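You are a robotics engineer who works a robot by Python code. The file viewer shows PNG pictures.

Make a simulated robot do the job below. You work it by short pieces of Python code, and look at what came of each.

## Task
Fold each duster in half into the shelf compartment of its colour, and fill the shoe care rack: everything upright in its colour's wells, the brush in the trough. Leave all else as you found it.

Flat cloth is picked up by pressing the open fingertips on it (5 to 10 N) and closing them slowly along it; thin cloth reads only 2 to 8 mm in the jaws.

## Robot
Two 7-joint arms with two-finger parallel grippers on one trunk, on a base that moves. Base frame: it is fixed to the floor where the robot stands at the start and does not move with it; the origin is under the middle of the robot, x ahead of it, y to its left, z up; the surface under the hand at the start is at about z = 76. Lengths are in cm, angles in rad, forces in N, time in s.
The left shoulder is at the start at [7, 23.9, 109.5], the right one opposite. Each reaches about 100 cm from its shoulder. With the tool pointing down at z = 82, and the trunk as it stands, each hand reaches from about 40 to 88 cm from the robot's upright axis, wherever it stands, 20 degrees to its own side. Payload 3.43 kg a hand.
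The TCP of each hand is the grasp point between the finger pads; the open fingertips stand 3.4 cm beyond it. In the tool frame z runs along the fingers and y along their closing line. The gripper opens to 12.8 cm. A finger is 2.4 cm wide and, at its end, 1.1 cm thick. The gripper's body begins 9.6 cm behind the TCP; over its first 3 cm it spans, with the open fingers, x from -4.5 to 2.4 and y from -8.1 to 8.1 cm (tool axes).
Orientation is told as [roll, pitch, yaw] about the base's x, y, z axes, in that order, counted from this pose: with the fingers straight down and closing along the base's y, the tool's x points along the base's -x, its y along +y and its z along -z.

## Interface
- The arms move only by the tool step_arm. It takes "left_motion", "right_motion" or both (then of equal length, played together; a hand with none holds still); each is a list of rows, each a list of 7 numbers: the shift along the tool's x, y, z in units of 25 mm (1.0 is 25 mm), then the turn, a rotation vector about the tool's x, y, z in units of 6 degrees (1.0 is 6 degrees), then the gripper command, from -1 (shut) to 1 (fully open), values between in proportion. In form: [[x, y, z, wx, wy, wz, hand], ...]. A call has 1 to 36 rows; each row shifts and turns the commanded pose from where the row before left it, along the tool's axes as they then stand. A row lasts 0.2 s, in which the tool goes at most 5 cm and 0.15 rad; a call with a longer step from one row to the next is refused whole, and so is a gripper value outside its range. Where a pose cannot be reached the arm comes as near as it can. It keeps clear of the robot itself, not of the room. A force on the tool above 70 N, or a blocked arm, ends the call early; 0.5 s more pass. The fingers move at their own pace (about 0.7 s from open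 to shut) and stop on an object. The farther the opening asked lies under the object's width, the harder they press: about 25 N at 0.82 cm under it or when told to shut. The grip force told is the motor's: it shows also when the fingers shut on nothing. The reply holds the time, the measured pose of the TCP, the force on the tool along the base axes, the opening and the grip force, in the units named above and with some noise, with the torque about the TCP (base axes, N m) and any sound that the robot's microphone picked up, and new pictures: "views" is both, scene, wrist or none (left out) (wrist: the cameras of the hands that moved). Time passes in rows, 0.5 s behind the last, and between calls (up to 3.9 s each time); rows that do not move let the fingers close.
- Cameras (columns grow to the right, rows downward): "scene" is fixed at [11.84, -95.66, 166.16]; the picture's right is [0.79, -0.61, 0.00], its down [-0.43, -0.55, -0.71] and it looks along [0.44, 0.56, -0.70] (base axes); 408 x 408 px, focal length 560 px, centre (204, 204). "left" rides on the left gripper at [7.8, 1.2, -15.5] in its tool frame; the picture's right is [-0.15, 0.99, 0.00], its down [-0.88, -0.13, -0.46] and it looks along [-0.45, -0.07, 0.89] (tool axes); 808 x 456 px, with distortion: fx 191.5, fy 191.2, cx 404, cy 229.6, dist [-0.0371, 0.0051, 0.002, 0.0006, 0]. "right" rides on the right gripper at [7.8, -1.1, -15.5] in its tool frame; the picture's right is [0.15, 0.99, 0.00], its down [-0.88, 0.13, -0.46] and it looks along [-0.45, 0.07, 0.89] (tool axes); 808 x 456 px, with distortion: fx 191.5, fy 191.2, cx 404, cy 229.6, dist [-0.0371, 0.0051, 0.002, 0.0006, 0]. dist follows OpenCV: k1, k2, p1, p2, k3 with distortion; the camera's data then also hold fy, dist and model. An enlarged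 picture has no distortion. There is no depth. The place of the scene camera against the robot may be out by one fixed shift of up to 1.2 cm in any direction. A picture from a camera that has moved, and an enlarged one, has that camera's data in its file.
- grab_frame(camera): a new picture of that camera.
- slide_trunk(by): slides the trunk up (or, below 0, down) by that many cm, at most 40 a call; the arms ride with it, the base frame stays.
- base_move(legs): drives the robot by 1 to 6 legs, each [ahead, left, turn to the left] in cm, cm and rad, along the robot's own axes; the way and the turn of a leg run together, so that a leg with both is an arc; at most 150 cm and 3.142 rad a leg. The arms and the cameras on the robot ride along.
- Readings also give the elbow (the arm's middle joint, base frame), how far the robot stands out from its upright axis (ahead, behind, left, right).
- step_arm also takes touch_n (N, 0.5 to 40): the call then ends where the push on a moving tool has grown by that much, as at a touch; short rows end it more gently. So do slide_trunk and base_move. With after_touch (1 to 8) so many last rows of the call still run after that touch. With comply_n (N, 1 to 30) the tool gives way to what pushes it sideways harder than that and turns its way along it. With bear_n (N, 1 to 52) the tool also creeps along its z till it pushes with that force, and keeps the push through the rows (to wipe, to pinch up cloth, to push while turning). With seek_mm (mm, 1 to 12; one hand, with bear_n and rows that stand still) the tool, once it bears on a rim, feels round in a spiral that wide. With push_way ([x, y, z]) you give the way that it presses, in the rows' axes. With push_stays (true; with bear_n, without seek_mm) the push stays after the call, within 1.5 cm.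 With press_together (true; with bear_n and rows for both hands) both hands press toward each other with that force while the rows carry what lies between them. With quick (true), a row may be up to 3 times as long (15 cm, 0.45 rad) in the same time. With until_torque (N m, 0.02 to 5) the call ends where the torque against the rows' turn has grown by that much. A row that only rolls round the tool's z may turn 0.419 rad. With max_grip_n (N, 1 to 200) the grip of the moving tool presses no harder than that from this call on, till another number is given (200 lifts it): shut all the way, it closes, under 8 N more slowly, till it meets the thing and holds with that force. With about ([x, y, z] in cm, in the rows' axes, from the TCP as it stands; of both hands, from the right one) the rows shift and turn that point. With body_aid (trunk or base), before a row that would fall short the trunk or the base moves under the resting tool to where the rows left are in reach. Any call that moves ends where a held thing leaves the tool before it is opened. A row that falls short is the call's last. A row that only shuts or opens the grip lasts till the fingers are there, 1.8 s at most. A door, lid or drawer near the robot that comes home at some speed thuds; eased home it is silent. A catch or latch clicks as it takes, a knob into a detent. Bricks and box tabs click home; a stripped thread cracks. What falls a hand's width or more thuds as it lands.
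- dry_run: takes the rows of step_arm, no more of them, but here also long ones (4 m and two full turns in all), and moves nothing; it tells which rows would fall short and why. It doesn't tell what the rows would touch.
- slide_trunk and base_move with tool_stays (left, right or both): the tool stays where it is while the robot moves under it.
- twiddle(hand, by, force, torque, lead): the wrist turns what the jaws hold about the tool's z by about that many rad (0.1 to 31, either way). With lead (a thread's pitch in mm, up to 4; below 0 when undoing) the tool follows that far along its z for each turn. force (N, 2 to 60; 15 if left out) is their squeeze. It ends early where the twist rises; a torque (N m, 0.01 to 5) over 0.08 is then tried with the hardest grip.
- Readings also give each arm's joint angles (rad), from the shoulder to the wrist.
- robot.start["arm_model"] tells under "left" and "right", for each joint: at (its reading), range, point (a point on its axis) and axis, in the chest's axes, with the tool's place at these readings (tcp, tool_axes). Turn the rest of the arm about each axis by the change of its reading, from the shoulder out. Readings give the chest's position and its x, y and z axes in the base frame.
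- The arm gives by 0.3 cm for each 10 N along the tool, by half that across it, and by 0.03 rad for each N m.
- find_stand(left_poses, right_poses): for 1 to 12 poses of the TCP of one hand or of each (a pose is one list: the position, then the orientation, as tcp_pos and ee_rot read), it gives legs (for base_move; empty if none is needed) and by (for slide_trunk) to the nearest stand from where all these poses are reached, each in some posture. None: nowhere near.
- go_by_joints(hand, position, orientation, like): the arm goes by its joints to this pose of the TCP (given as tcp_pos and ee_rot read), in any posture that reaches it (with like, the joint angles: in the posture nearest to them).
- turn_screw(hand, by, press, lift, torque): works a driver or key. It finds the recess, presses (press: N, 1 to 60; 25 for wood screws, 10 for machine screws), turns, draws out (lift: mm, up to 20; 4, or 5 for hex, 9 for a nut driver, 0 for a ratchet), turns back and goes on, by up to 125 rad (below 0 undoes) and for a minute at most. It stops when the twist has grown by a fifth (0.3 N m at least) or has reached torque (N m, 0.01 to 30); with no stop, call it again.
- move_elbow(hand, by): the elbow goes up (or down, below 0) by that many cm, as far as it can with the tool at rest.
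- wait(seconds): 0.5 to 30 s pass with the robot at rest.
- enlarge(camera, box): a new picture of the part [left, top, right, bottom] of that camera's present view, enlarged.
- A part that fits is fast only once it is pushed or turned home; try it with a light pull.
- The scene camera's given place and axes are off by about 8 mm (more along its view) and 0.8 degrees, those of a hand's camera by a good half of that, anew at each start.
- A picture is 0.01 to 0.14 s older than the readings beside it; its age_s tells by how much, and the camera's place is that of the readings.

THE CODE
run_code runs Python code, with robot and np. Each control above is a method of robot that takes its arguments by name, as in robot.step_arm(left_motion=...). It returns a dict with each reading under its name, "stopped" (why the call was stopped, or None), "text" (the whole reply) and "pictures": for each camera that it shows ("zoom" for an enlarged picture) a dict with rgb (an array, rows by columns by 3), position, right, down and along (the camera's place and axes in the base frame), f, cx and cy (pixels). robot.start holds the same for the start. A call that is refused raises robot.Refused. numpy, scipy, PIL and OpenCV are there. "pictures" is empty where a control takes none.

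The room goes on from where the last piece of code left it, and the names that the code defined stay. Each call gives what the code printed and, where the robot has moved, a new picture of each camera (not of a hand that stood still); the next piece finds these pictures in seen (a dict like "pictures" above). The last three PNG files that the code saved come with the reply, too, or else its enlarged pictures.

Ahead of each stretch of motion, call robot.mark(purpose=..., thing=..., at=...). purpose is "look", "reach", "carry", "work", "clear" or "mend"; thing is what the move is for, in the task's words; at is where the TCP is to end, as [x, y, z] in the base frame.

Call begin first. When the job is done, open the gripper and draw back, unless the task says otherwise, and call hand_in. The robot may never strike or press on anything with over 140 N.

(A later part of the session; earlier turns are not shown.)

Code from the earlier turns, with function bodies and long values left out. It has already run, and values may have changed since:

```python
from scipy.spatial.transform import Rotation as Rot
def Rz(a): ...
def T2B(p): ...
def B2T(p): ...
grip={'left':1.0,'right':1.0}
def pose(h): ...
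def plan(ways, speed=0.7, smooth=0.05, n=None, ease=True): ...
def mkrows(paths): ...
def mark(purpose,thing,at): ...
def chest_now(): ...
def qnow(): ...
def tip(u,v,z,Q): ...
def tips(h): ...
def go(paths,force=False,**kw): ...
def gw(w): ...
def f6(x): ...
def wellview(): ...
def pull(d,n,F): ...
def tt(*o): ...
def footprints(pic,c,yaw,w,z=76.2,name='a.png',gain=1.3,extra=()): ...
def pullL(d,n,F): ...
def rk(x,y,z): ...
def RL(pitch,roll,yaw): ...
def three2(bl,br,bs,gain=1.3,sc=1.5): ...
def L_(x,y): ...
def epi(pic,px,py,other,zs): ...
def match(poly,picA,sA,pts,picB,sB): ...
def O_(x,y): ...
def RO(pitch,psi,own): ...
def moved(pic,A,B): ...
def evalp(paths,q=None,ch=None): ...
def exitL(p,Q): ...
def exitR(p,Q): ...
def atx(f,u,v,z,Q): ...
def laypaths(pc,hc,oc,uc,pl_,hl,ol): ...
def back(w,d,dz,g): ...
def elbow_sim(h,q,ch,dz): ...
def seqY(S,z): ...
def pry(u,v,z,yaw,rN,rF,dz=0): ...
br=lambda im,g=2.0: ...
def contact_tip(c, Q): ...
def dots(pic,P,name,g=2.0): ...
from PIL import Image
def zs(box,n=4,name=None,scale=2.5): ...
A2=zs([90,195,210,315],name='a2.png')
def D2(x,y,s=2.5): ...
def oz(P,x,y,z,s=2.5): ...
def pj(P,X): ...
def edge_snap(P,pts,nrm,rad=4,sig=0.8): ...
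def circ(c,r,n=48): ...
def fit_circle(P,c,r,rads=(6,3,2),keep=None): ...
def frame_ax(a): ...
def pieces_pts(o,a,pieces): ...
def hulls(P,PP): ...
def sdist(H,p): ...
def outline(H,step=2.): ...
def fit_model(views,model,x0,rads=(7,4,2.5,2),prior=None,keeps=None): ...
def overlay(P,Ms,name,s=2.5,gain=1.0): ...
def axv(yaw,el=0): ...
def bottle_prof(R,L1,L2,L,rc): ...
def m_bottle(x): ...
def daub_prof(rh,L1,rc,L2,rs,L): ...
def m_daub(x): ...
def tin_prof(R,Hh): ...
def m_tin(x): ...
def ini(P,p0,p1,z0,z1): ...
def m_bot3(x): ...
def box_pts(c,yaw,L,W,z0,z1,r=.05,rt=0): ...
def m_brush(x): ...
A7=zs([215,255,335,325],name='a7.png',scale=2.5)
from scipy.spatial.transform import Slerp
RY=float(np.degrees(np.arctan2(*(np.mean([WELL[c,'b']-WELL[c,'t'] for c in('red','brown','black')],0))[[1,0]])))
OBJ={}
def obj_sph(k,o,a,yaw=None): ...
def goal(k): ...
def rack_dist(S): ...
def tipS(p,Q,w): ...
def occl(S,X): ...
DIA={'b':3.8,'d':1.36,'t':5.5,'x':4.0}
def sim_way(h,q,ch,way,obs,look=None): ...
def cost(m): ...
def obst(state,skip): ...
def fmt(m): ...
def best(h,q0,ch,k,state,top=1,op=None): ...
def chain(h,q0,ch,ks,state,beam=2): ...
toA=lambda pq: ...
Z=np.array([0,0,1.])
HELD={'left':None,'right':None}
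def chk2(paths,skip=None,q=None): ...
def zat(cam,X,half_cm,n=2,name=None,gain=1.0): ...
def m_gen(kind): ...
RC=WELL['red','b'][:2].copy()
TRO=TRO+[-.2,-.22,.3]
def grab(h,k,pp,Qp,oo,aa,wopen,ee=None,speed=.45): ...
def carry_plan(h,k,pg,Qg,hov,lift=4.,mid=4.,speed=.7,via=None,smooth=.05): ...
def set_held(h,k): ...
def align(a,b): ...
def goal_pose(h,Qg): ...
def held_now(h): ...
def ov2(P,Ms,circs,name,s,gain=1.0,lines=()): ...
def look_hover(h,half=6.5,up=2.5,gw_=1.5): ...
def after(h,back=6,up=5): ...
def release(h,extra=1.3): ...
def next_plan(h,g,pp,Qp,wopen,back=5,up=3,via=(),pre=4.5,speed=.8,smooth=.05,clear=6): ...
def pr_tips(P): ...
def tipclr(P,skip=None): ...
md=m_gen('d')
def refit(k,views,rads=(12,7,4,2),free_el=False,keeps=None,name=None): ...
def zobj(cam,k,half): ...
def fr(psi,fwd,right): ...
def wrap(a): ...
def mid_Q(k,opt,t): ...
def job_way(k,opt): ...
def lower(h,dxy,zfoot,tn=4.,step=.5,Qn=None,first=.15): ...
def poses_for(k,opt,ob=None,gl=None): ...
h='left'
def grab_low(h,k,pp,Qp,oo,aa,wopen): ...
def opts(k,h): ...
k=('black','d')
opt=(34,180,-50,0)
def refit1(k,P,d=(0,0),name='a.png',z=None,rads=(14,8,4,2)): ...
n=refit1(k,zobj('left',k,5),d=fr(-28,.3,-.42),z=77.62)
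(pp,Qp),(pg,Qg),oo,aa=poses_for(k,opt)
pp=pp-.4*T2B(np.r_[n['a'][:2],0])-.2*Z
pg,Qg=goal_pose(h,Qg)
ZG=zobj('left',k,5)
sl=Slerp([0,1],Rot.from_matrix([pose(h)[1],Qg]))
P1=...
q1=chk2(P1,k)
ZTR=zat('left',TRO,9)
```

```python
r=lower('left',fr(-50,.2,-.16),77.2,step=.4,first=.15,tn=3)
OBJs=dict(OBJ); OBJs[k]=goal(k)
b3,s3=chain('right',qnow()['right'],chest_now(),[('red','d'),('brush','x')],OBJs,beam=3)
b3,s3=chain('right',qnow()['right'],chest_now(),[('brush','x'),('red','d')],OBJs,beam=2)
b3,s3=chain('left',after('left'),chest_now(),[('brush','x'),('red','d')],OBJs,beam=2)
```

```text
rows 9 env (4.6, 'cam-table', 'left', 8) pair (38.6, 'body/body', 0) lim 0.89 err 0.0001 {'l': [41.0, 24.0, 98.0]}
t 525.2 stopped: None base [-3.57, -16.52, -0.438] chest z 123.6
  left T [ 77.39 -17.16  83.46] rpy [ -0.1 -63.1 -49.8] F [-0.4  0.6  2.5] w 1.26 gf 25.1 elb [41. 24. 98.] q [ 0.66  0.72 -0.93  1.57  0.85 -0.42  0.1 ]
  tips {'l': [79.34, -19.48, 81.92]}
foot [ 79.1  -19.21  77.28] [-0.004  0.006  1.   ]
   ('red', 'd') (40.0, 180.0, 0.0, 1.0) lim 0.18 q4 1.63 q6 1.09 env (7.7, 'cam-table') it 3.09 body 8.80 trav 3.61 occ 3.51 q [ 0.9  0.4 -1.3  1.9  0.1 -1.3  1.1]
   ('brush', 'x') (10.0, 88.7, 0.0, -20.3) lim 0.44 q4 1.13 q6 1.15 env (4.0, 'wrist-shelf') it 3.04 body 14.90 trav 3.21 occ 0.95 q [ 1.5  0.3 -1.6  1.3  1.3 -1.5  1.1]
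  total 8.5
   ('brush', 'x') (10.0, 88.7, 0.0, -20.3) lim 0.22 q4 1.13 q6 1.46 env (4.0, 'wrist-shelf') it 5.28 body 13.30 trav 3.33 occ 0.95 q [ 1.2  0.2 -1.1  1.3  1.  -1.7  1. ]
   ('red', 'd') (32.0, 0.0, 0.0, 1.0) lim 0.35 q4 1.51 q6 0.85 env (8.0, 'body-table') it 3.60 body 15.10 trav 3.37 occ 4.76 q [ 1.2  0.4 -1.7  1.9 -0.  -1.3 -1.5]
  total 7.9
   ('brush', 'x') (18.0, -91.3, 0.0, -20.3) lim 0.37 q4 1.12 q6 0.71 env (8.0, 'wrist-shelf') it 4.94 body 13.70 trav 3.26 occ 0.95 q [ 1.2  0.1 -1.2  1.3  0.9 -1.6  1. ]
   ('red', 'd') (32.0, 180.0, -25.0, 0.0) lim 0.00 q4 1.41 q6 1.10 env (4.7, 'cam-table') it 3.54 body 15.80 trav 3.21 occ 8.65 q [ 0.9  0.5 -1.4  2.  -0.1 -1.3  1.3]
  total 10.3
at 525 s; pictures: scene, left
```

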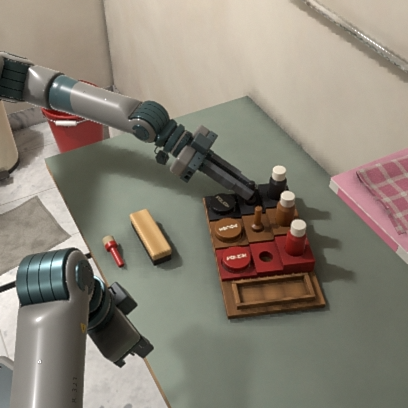

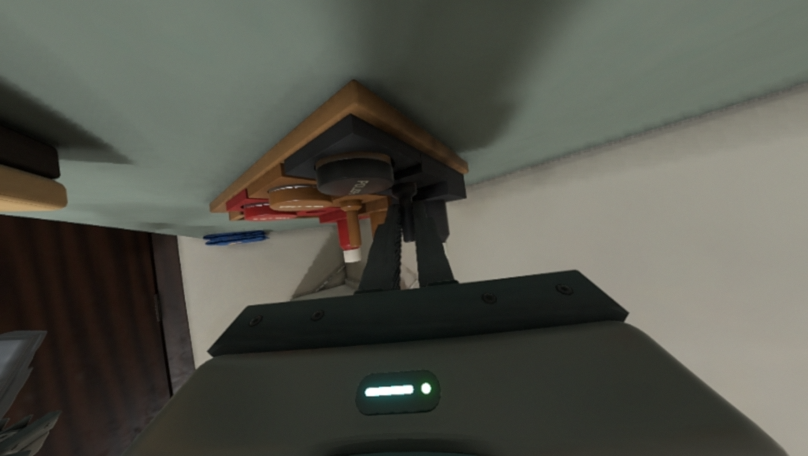

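```python
for a_,b_ in(((579,604),(180,455)),((812,531),(215,621))):
    t_=tt((ZTR,*D2(*a_,1.5)),(A7,*D2(*b_))); print(t_,((t_[0][:2]-RC)@Rz(np.radians(RY))[:2,:2]).round(2))
tc=np.array([oz(A7,*p,78.85) for p in[(180,455),(215,621),(815,546),(757,387)]]); print(((tc[:,:2]-RC)@Rz(np.radians(RY))[:2,:2]).round(2),tc.mean(0),TRO)
k=('brush','x'); opt=(12,88.7,0,RY)
(pp,Qp),(pg,Qg),oo,aa=poses_for(k,opt)
p,Q=pose('left'); pr,Qr=pose('right'); sl=Slerp([0,1],Rot.from_matrix([Qr,Qp]))
Hs=HELD['left']; gs=grip['left']; g0=gw(2.96); grip['left']=g0; HELD['left']=None; OBJ['black','d']=goal(('black','d'))
Ql=RO(50,-50,0); lend=tip(64,4,97,Ql)
W={'left':[(p-5*Q[:,2]+2*Z,Q,g0),(*tip(67,-2,94.5,RO(53,-50,0)),gw(5)),(*lend,gw(6))],
   'right':[(pr+T2B([2.5,5,0]),sl(.2).as_matrix(),gw(1.5)),(pp+9*Z+T2B([-1,-4,0]),sl(.9).as_matrix(),gw(6.5)),(pp+4.5*Z,Qp,gw(7))]}
P1=plan(W,speed=.8,smooth=.04); q1=chk2(P1); print(tipclr({'left':P1['left']}),tipclr({'right':P1['right']})); print(robot.dry_run(**mkrows(P1))['text']); print(q1)
HELD['left']=Hs; grip['left']=gs
```

```text
(array([ 65.06, -36.95,  78.8 ]), array([0.03, 0.03])) [-12.74  -5.45]
(array([ 63.51, -41.18,  78.72]), array([0.07, 0.07])) [-12.73  -9.96]
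[[-12.76  -5.52]
 [-12.8  -10.11]
 [  0.84  -9.96]
 [  0.73  -5.42]] [ 70.58595537 -41.44226057  78.85      ] [ 70.50675369 -41.51561811  78.9       ]
{'env': (5.2, 'cam-table', 'left', 0), 'pair': (18.7, 'finger/body', 12), 'lim': 0.1, 'err': 0.0, 'q6': 0.43, 'dq': 0.13, 'body': 14.0} rows 15
{'left': {'hand': (3.6, 'finger', 0), 'tips': (0.5, 0)}, 'right': {'hand': (8.4, 'finger', 14), 'tips': (3.9, 14)}}
[0.5, 1.1, 2.9, 5.0, 6.5, 7.9, 9.5, 11.3, 13.2, 15.1, 16.9, 17.8, 19.4, 21.1, 21.9] [21.9, 21.1, 19.8, 18.6, 17.4, 16.6, 14.7, 12.8, 11.0, 9.3, 8.2, 7.3, 5.8, 4.5, 3.9]
every row is in reach
{'left': array([ 0.56595087,  1.51400009, -0.81133045,  2.1803452 ,  1.30406658,
       -0.52973363,  0.10757316]), 'right': array([ 1.128663  ,  0.06032705, -1.36799881,  1.51360881,  1.20451909,
       -1.51116466, -0.43388299])}
at 525 s; pictures: scene
```

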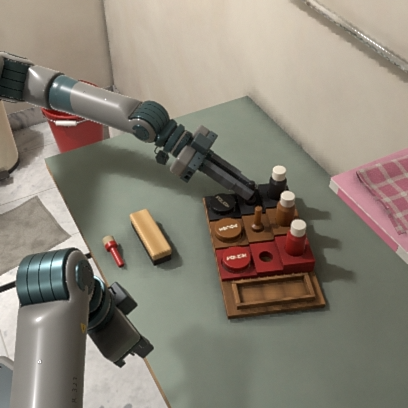

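```python
mark('clear','black dauber',lend[0]); g0=release('left',1.6)
P1=plan(W,speed=.8,smooth=.04)
mark('reach','brush',pp); go(P1)
h='right'; ZBr=zat('right',[55.9,-16.85,77.6],9); ZBl=zat('left',[55.9,-16.85,77.6],7)
def m_br(x,dims=None):
    L,Wd,Hh,ins=dims if dims is not None else x[3:7]
    return [box_pts(x,x[2],L,Wd,76+Hh*.5,76+Hh,.35,.25),box_pts(x,x[2],L-ins,Wd-ins,76,76+Hh*.5,.15)]
x0=np.array([55.88,-16.9,np.radians(88.7),13.2,4.1,3.2,.3])
ov2(ZBr,[m_br(x0)],[],'a.png',1.5,1.3); ov2(ZBl,[m_br(x0)],[],'b.png',1.5,1.3)
```

```text
released ('black', 'd') 2.91 [-0.8 -0.5 -0.2]
rows 15 env (5.0, 'cam-table', 'left', 0) pair (18.7, 'finger/body', 12) lim 0.10 err 0.0000 {'l': [28.0, 44.0, 121.0], 'r': [38.0, -52.0, 106.0]}
t 530.4 stopped: None base [-3.57, -16.51, -0.438] chest z 123.53
  left T [62.58  6.25 99.48] rpy [  0.2 -49.8 -50.2] F [-0.2 -0.5  0.3] w 5.98 gf 0.1 elb [ 28.  44. 121.] q [ 0.6   1.52 -0.84  2.18  1.32 -0.53  0.09]
  right T [ 55.59 -17.84  85.81] rpy [ -0.1 -11.8  89. ] F [-0.2 -0.7  0.7] w 7.04 gf 0.0 elb [ 38. -52. 106.] q [ 1.12  0.06 -1.36  1.52  1.2  -1.52 -0.43]
  tips {'l': [64.25, 4.26, 97.29], 'r': [55.61, -17.14, 82.48]}
at 530 s; pictures: scene, right, left, a.png, b.png
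```

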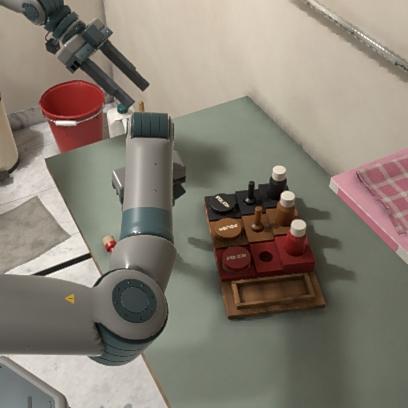

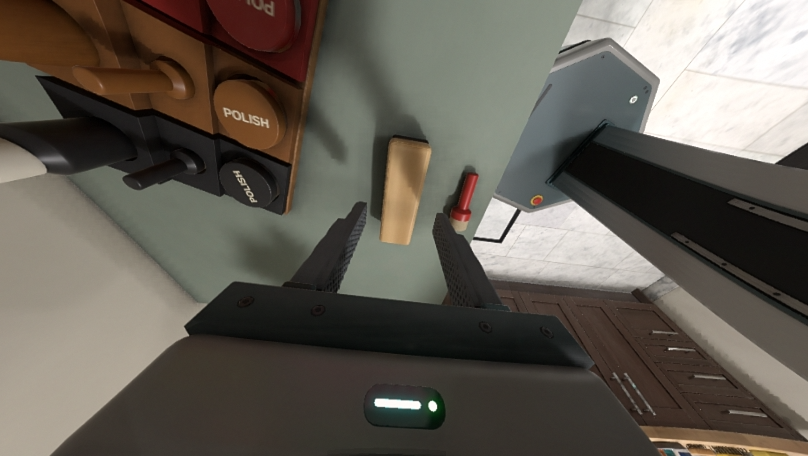

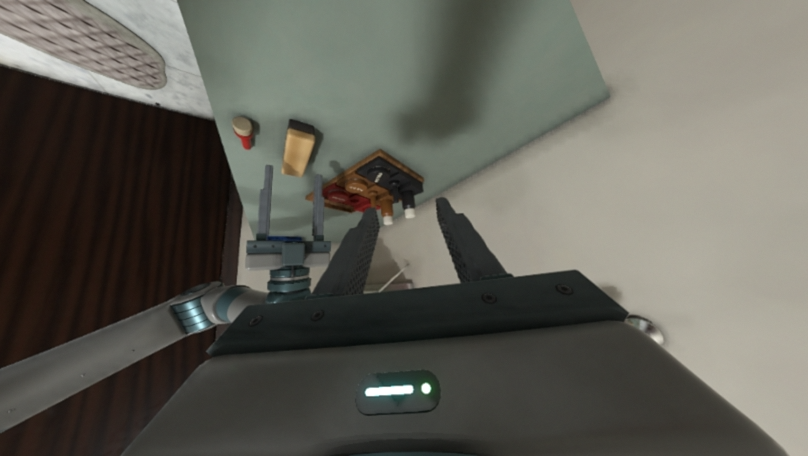

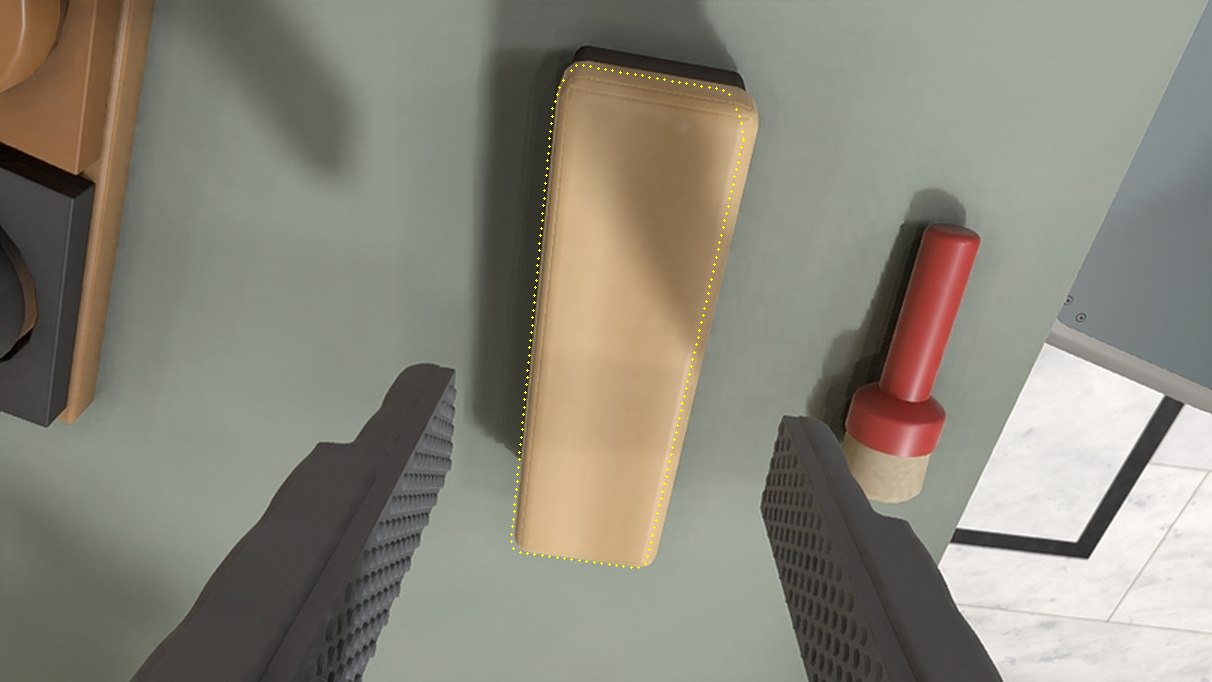

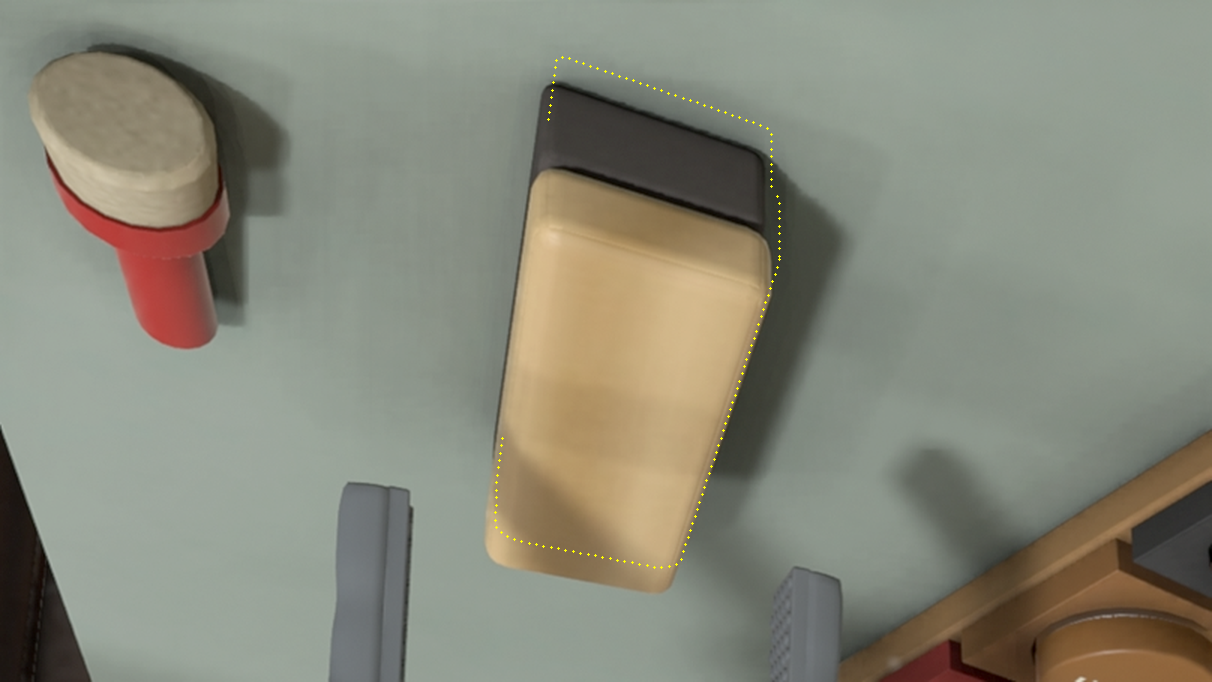

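```python
def m_br1(x): 
    L,Wd,Hh,ins=x[3:7]; z0=x[7]
    return [np.vstack([box_pts(x,x[2],L,Wd,z0+Hh*.5,z0+Hh,.4,.2),box_pts(x,x[2],L-ins,Wd-ins,z0,z0+Hh*.5,.3)])]
x0=np.array([55.72,-17.1,np.radians(88.5),13.3,4.1,3.25,.25,76.1])
pri=lambda y:(y-x0)*[.3,.3,.3,1,1,3,5,5]
xb,e=fit_model([ZBr,A2],m_br1,x0,rads=(9,6,4,2),prior=pri); print(xb.round(2),np.degrees(xb[2]).round(1),e)
xr,e=fit_model([ZBr],lambda y:m_br1(np.r_[y,xb[3:]]),xb[:3],rads=(4,2)); print(xr.round(2),np.degrees(xr[2]).round(1),e)
ov2(ZBr,[m_br1(xb)],[],'a.png',1.5,1.3); ov2(A2,[m_br1(xb)],[],'b.png',2.5,1.3)
nr=refit(('red','d'),[zobj('right',('red','d'),5),A2],free_el=True,name='c.png')
```

```text
[ 55.75 -17.29   1.55  13.27   4.2    3.19   0.85  76.31] 88.7 0.26114851859318655
[ 55.75 -17.3    1.55] 88.7 0.1590185534520957
('red', 'd') o [ 47.66 -13.73  77.76] d [ 0.26 -0.22  0.17] [-88.2  -4.1] was [-89.2  -7. ] res 0.22
at 530 s; pictures: a.png, b.png, c.png
```

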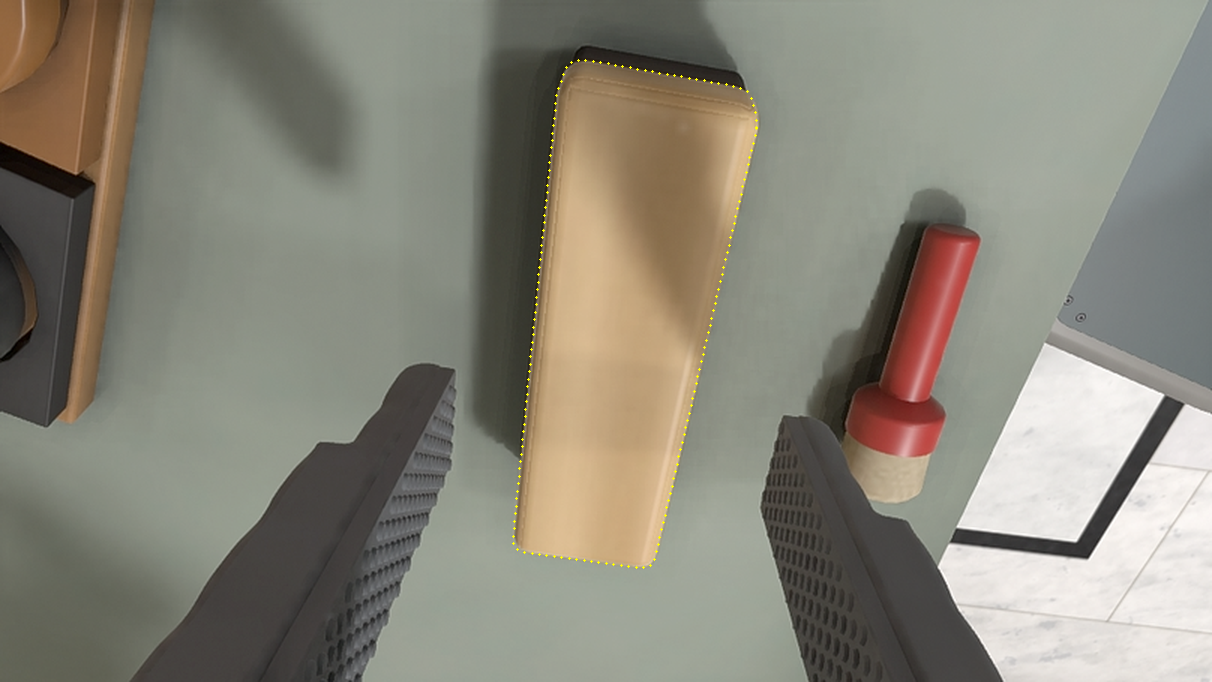

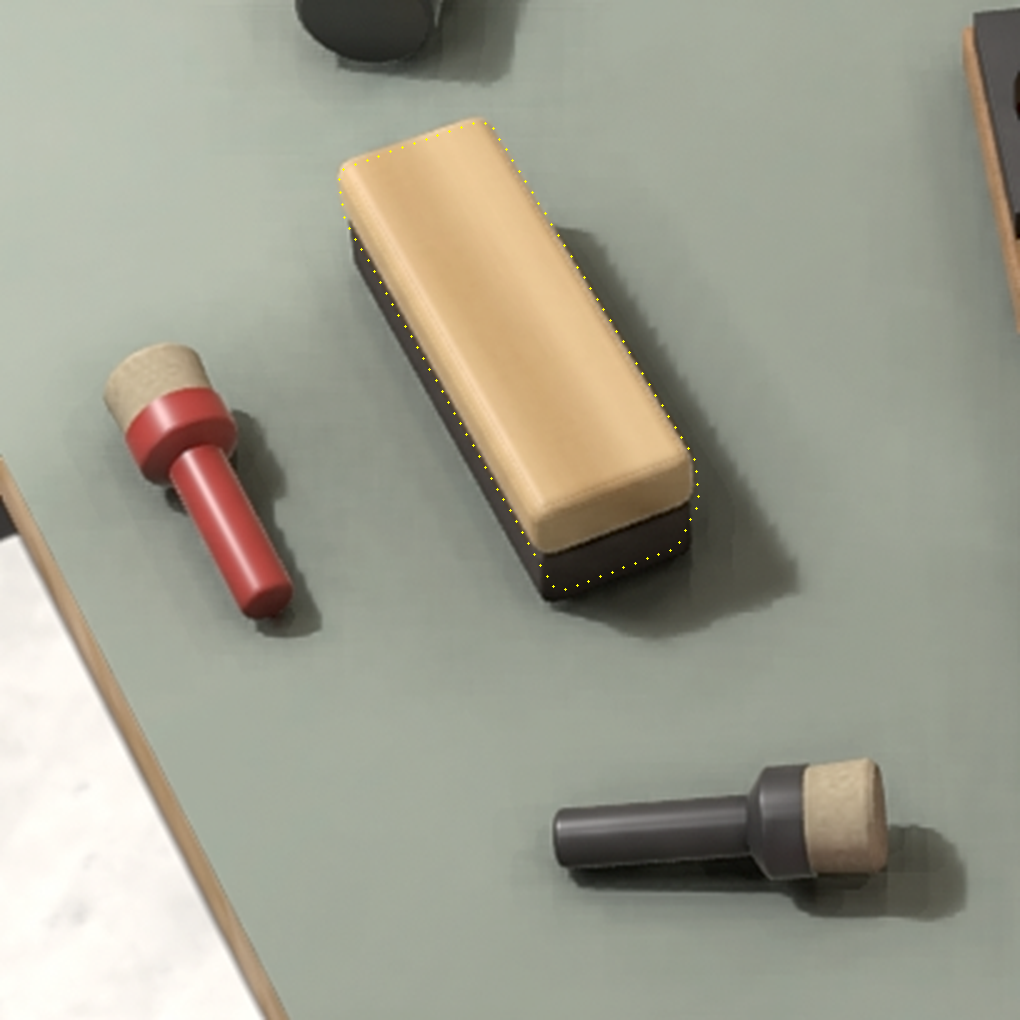

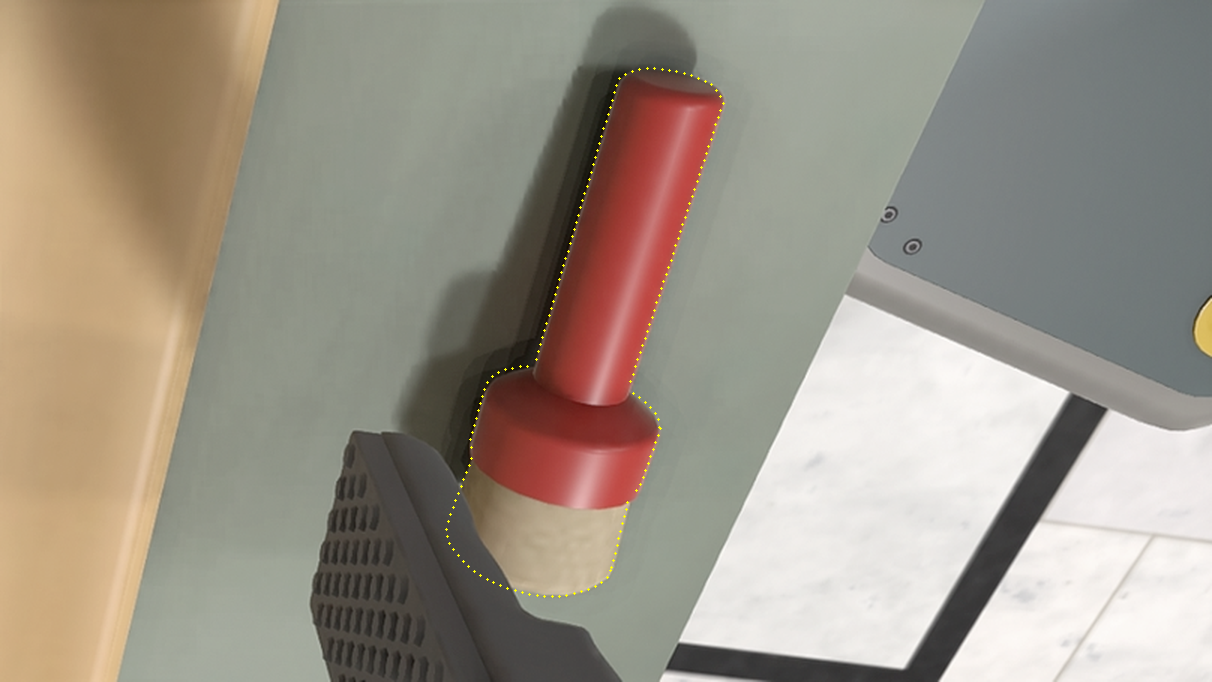

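```python
DIA['x']=4.15; k=('brush','x'); OBJ[k]=dict(o=np.array([55.75,-17.27,76.]),a=Z.copy(),yaw=88.7); TRO=np.array([70.62,-41.4,78.8])
opt=(12,88.7,0,RY+.3)
(pp,Qp),(pg,Qg),oo,aa=poses_for(k,opt); pp=pp+.08*Z
mark('reach','brush',pp); grab(h,k,pp,Qp,oo,aa,6.6,ee=np.zeros(3)); set_held(h,k)
p,Q=pose(h); ee=Q.T@T2B(axv(np.radians(88.7))); ee[1]=0; HELD[h]['ee']=ee/np.linalg.norm(ee); pg,Qg=goal_pose(h,Qg); print(tips(h).round(2))
sl=Slerp([0,1],Rot.from_matrix([Q,Qg]))
P1=carry_plan(h,k,pg,Qg,1.0,lift=4,mid=2.2,via=[(T2B([58,-33,87]),sl(.6).as_matrix(),-1)],smooth=.04,speed=.85); q1=chk2(P1,k); print(q1[h].round(2)); pr_tips(P1); print(robot.dry_run(**mkrows(P1))['text'])
```

```text
{'env': (13.5, 'body-table', 'right', 3), 'pair': (19.9, 'finger/body', 0), 'lim': 0.46, 'err': 0.0, 'q6': 1.46, 'dq': 0.02, 'body': 13.0} rows 4
{'right': {'hand': (5.8, 'finger', 3), 'tips': (1.9, 3)}}
rows 4 env (13.5, 'body-table', 'right', 3) pair (19.9, 'finger/body', 0) lim 0.46 err 0.0001 {'r': [37.0, -51.0, 104.0]}
t 531.6 stopped: None base [-3.57, -16.52, -0.438] chest z 123.53
  right T [ 55.85 -17.86  81.2 ] rpy [ -0.2 -12.1  88.6] F [-1.2 -0.  -0.8] w 6.61 gf 0.0 elb [ 37. -51. 103.] q [ 1.07  0.06 -1.39  1.47  1.15 -1.46 -0.47]
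  tips {'r': [55.88, -17.15, 77.88]}
t 532.6 stopped: None base [-3.57, -16.51, -0.438] chest z 123.53
  right T [ 55.89 -17.89  81.18] rpy [  0.1 -12.2  88.6] F [-1.3  0.2  0.2] w 4.15 gf 24.9 elb [ 37. -51. 104.] q [ 1.07  0.06 -1.39  1.46  1.15 -1.46 -0.48]
[ 55.9  -17.17  77.86]
{'env': (4.9, 'wrist-shelf', 'right', 18), 'pair': (20.7, 'finger/body', 1), 'lim': 0.37, 'err': 0.0, 'q6': 1.47, 'dq': 0.13, 'body': 13.0} rows 19
{'right': {'hand': (5.7, 'finger', 18), 'tips': (2.6, 18), 'hl': [0.4, 2.4, 3.5, 3.7, 3.9, 4.1, 4.3, 4.5, 4.0, 3.0, 1.9, 1.0, 0.8, 1.5, 2.3, 1.6, 1.9, 1.2, 0.5]}}
[ 1.09  0.18 -1.1   1.2   0.81 -1.59  0.93]
[[56, -17, 79], [56, -18, 81], [56, -19, 82], [57, -21, 82], [57, -22, 82], [57, -24, 83], [57, -26, 83], [58, -27, 83], [58, -29, 83], [58, -31, 83], [59, -32, 84], [60, -34, 84], [62, -35, 84], [64, -36, 84], [66, -38, 84], [68, -39, 84], [70, -41, 84], [70, -41, 82], [71, -41, 82]]
every row is in reach
at 533 s; pictures: scene, right
```

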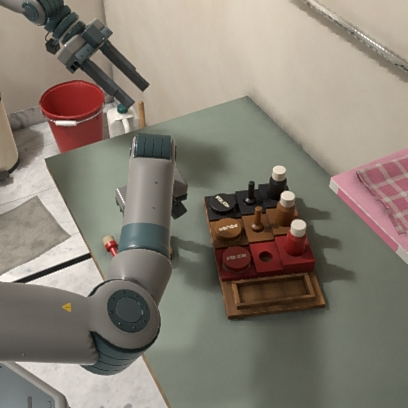

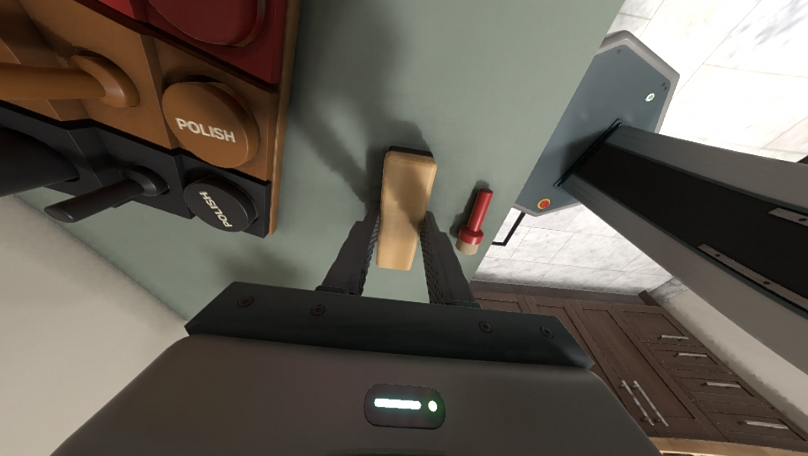

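```python
P1=carry_plan(h,k,pg,Qg,1.0,lift=4,mid=2.2,via=[(T2B([57.5,-35,88.3]),sl(.68).as_matrix(),-1),(T2B([63,-41,88.3]),sl(.9).as_matrix(),-1)],smooth=.035,speed=.85); q1=chk2(P1,k); pr_tips(P1)
mark('carry','brush',pg); go(P1)
def brush_now():
    p,Q=pose('right'); H=HELD['right']; o,a=held_now('right'); e=B2T(Q@H['ee']); R_=np.c_[e,np.cross(a,e),a]
    X=np.vstack([box_pts([0,0],0,13.25,4.17,1.65,3.3,.4,.2),box_pts([0,0],0,13.0,3.9,0,1.65,.25)])
    return o,np.degrees(np.arctan2(e[1],e[0])),[X@R_.T+o]
def rect(c,yaw,L,Wd,n=40):
    t=np.linspace(-1,1,n); s=np.linspace(-1,1,14)
    X=np.vstack([np.c_[t*L/2,0*t+Wd/2],np.c_[t*L/2,0*t-Wd/2],np.c_[0*s+L/2,s*Wd/2],np.c_[0*s-L/2,s*Wd/2]])
    return np.c_[X,np.zeros(len(X))]@Rz(np.radians(yaw)).T+c
o,yw,M=brush_now(); print(o.round(2),round(yw,1),held_now('right')[1].round(3),TRO,RY)
V=[zat('right',TRO+[0,0,1],9),zat('scene',TRO+[0,0,1],9),zat('left',TRO+[0,0,1],7)]
for P,nm,s in zip(V,'abc',(1.5,2.5,1.5)): ov2(P,[M],[],nm+'.png',s,1.4,lines=[rect(TRO,RY+.3,13.57,4.55)])
```

```text
{'env': (4.9, 'wrist-shelf', 'right', 18), 'pair': (20.6, 'finger/body', 1), 'lim': 0.31, 'err': 0.0, 'q6': 1.47, 'dq': 0.16, 'body': 14.0} rows 19
{'right': {'hand': (5.7, 'finger', 18), 'tips': (2.6, 18), 'hl': [0.5, 2.6, 3.6, 3.9, 4.2, 4.5, 4.8, 5.1, 4.8, 3.8, 3.1, 2.8, 2.8, 3.4, 3.8, 3.6, 2.9, 1.4, 0.5]}}
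[[56, -17, 79], [56, -18, 81], [56, -19, 82], [56, -21, 82], [57, -22, 83], [57, -24, 83], [57, -26, 83], [57, -27, 84], [58, -29, 84], [58, -31, 84], [58, -32, 85], [58, -34, 85], [59, -36, 85], [61, -38, 85], [62, -40, 85], [65, -41, 85], [68, -41, 84], [70, -41, 83], [71, -41, 82]]
rows 19 env (4.9, 'wrist-shelf', 'right', 18) pair (20.6, 'finger/body', 1) lim 0.31 err 0.0000 {'r': [36.0, -56.0, 105.0]}
t 537.0 stopped: None base [-3.57, -16.52, -0.438] chest z 123.53
  right T [ 69.97 -41.23  84.97] rpy [ -0.5 -12.3 -19.7] F [-0.2 -0.1 -0.2] w 4.15 gf 24.9 elb [ 36. -57. 105.] q [ 1.09  0.18 -1.11  1.22  0.82 -1.59  0.95]
  tips {'r': [70.64, -41.5, 81.65]}
[ 70.54 -41.47  79.79] -19.8 [0.002 0.008 1.   ] [ 70.62 -41.4   78.8 ] -20.280144571122854
at 537 s; pictures: scene, right, a.png, b.png, c.png
```

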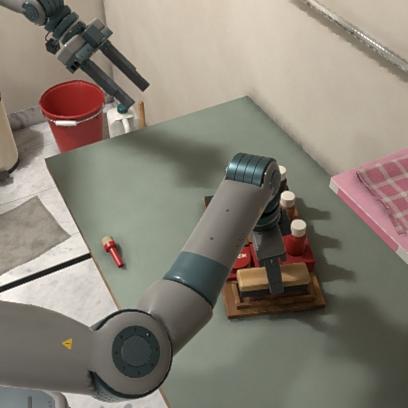

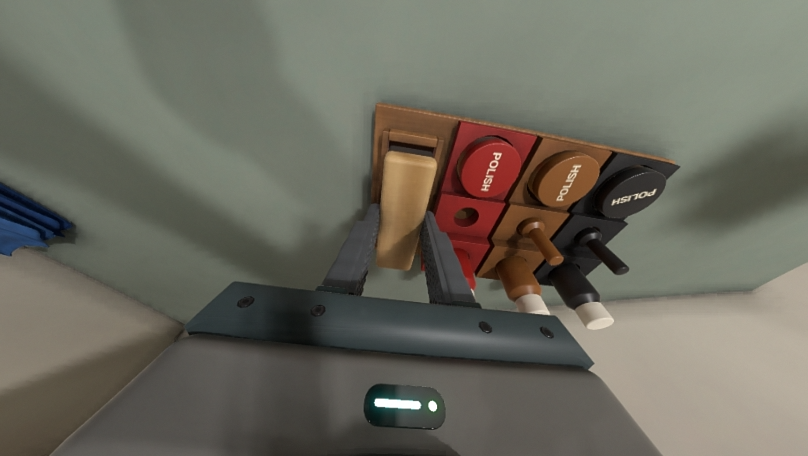

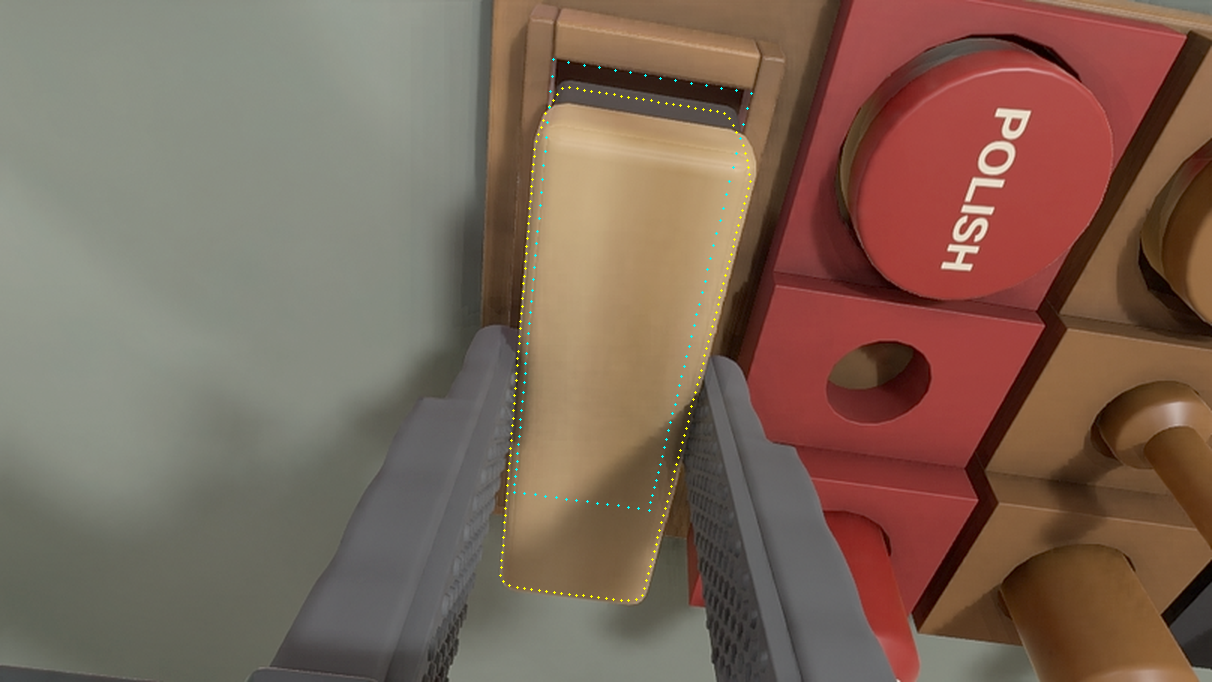

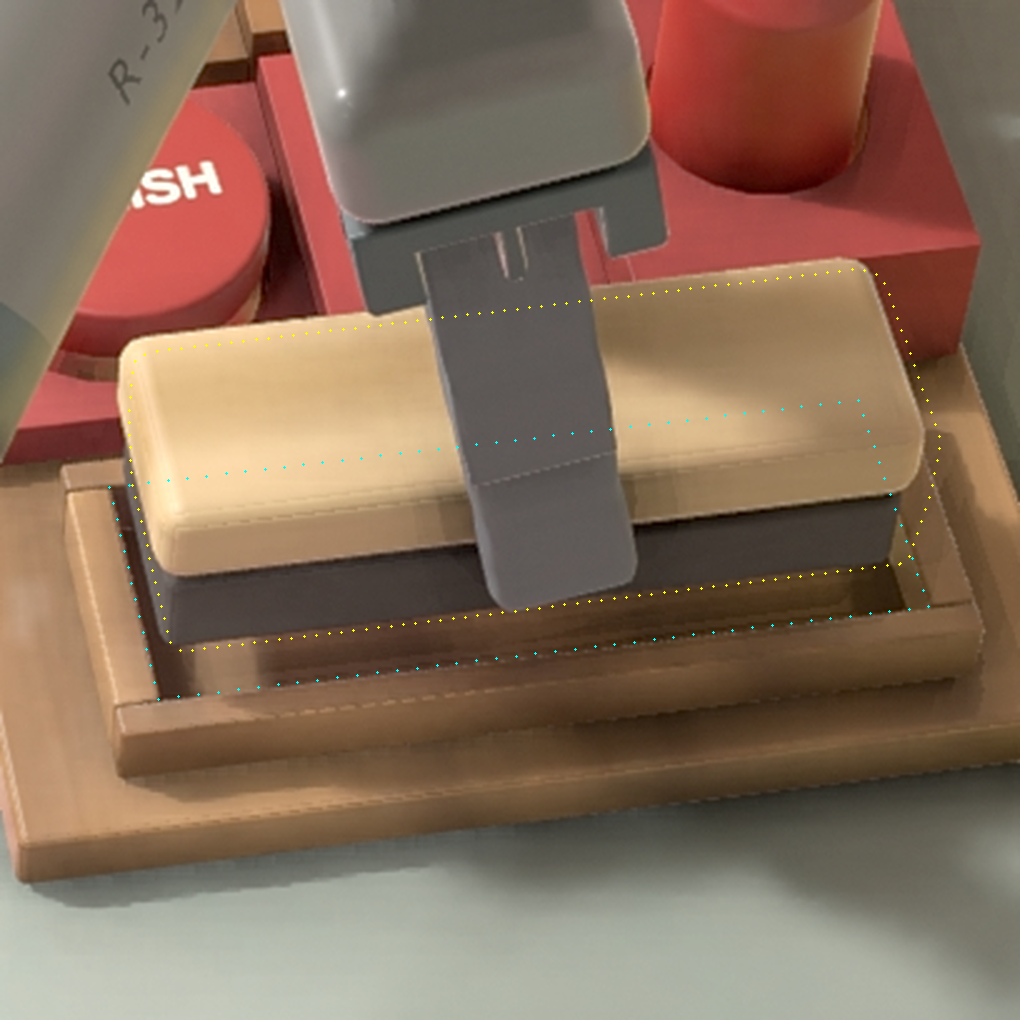

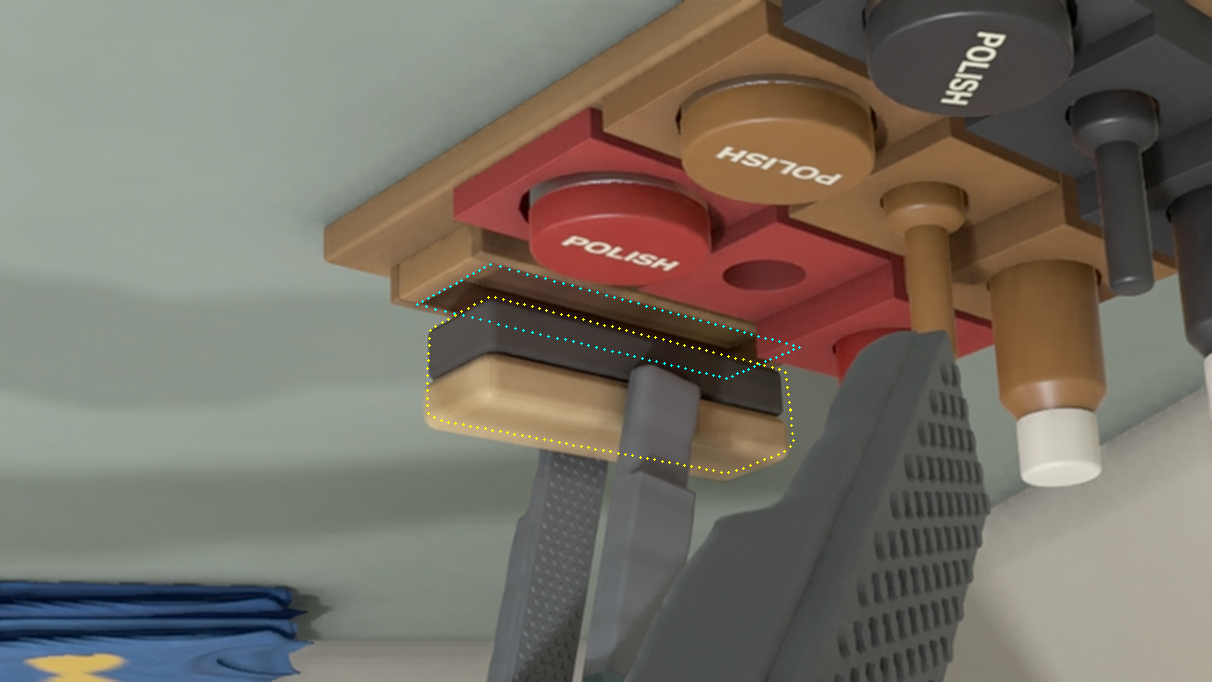

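```python
r=lower('right',fr(RY,.26,-.04),77.25,step=.4,first=.2,tn=4)
V=[zat('scene',TRO+[0,0,1],9),zat('right',TRO+[0,0,1],9)]
for P,nm,s in zip(V,'ab',(2.5,1.5)): ov2(P,[],[],nm+'.png',s,1.3)
```

```text
rows 8 env (4.9, 'wrist-shelf', 'right', 0) pair (37.7, 'finger/body', 0) lim 0.43 err 0.0000 {'r': [36.0, -56.0, 104.0]}
t 539.0 stopped: None base [-3.57, -16.52, -0.438] chest z 123.53
  right T [ 70.38 -41.23  82.59] rpy [  0.1 -12.  -19.9] F [-0.2  0.3  0.2] w 4.15 gf 24.6 elb [ 36. -56. 104.] q [ 1.07  0.17 -1.12  1.17  0.8  -1.54  0.93]
  tips {'r': [71.04, -41.46, 79.26]}
foot [ 70.94 -41.42  77.41] [ 0.003 -0.002  1.   ]
at 539 s; pictures: scene, right, a.png, b.png
```

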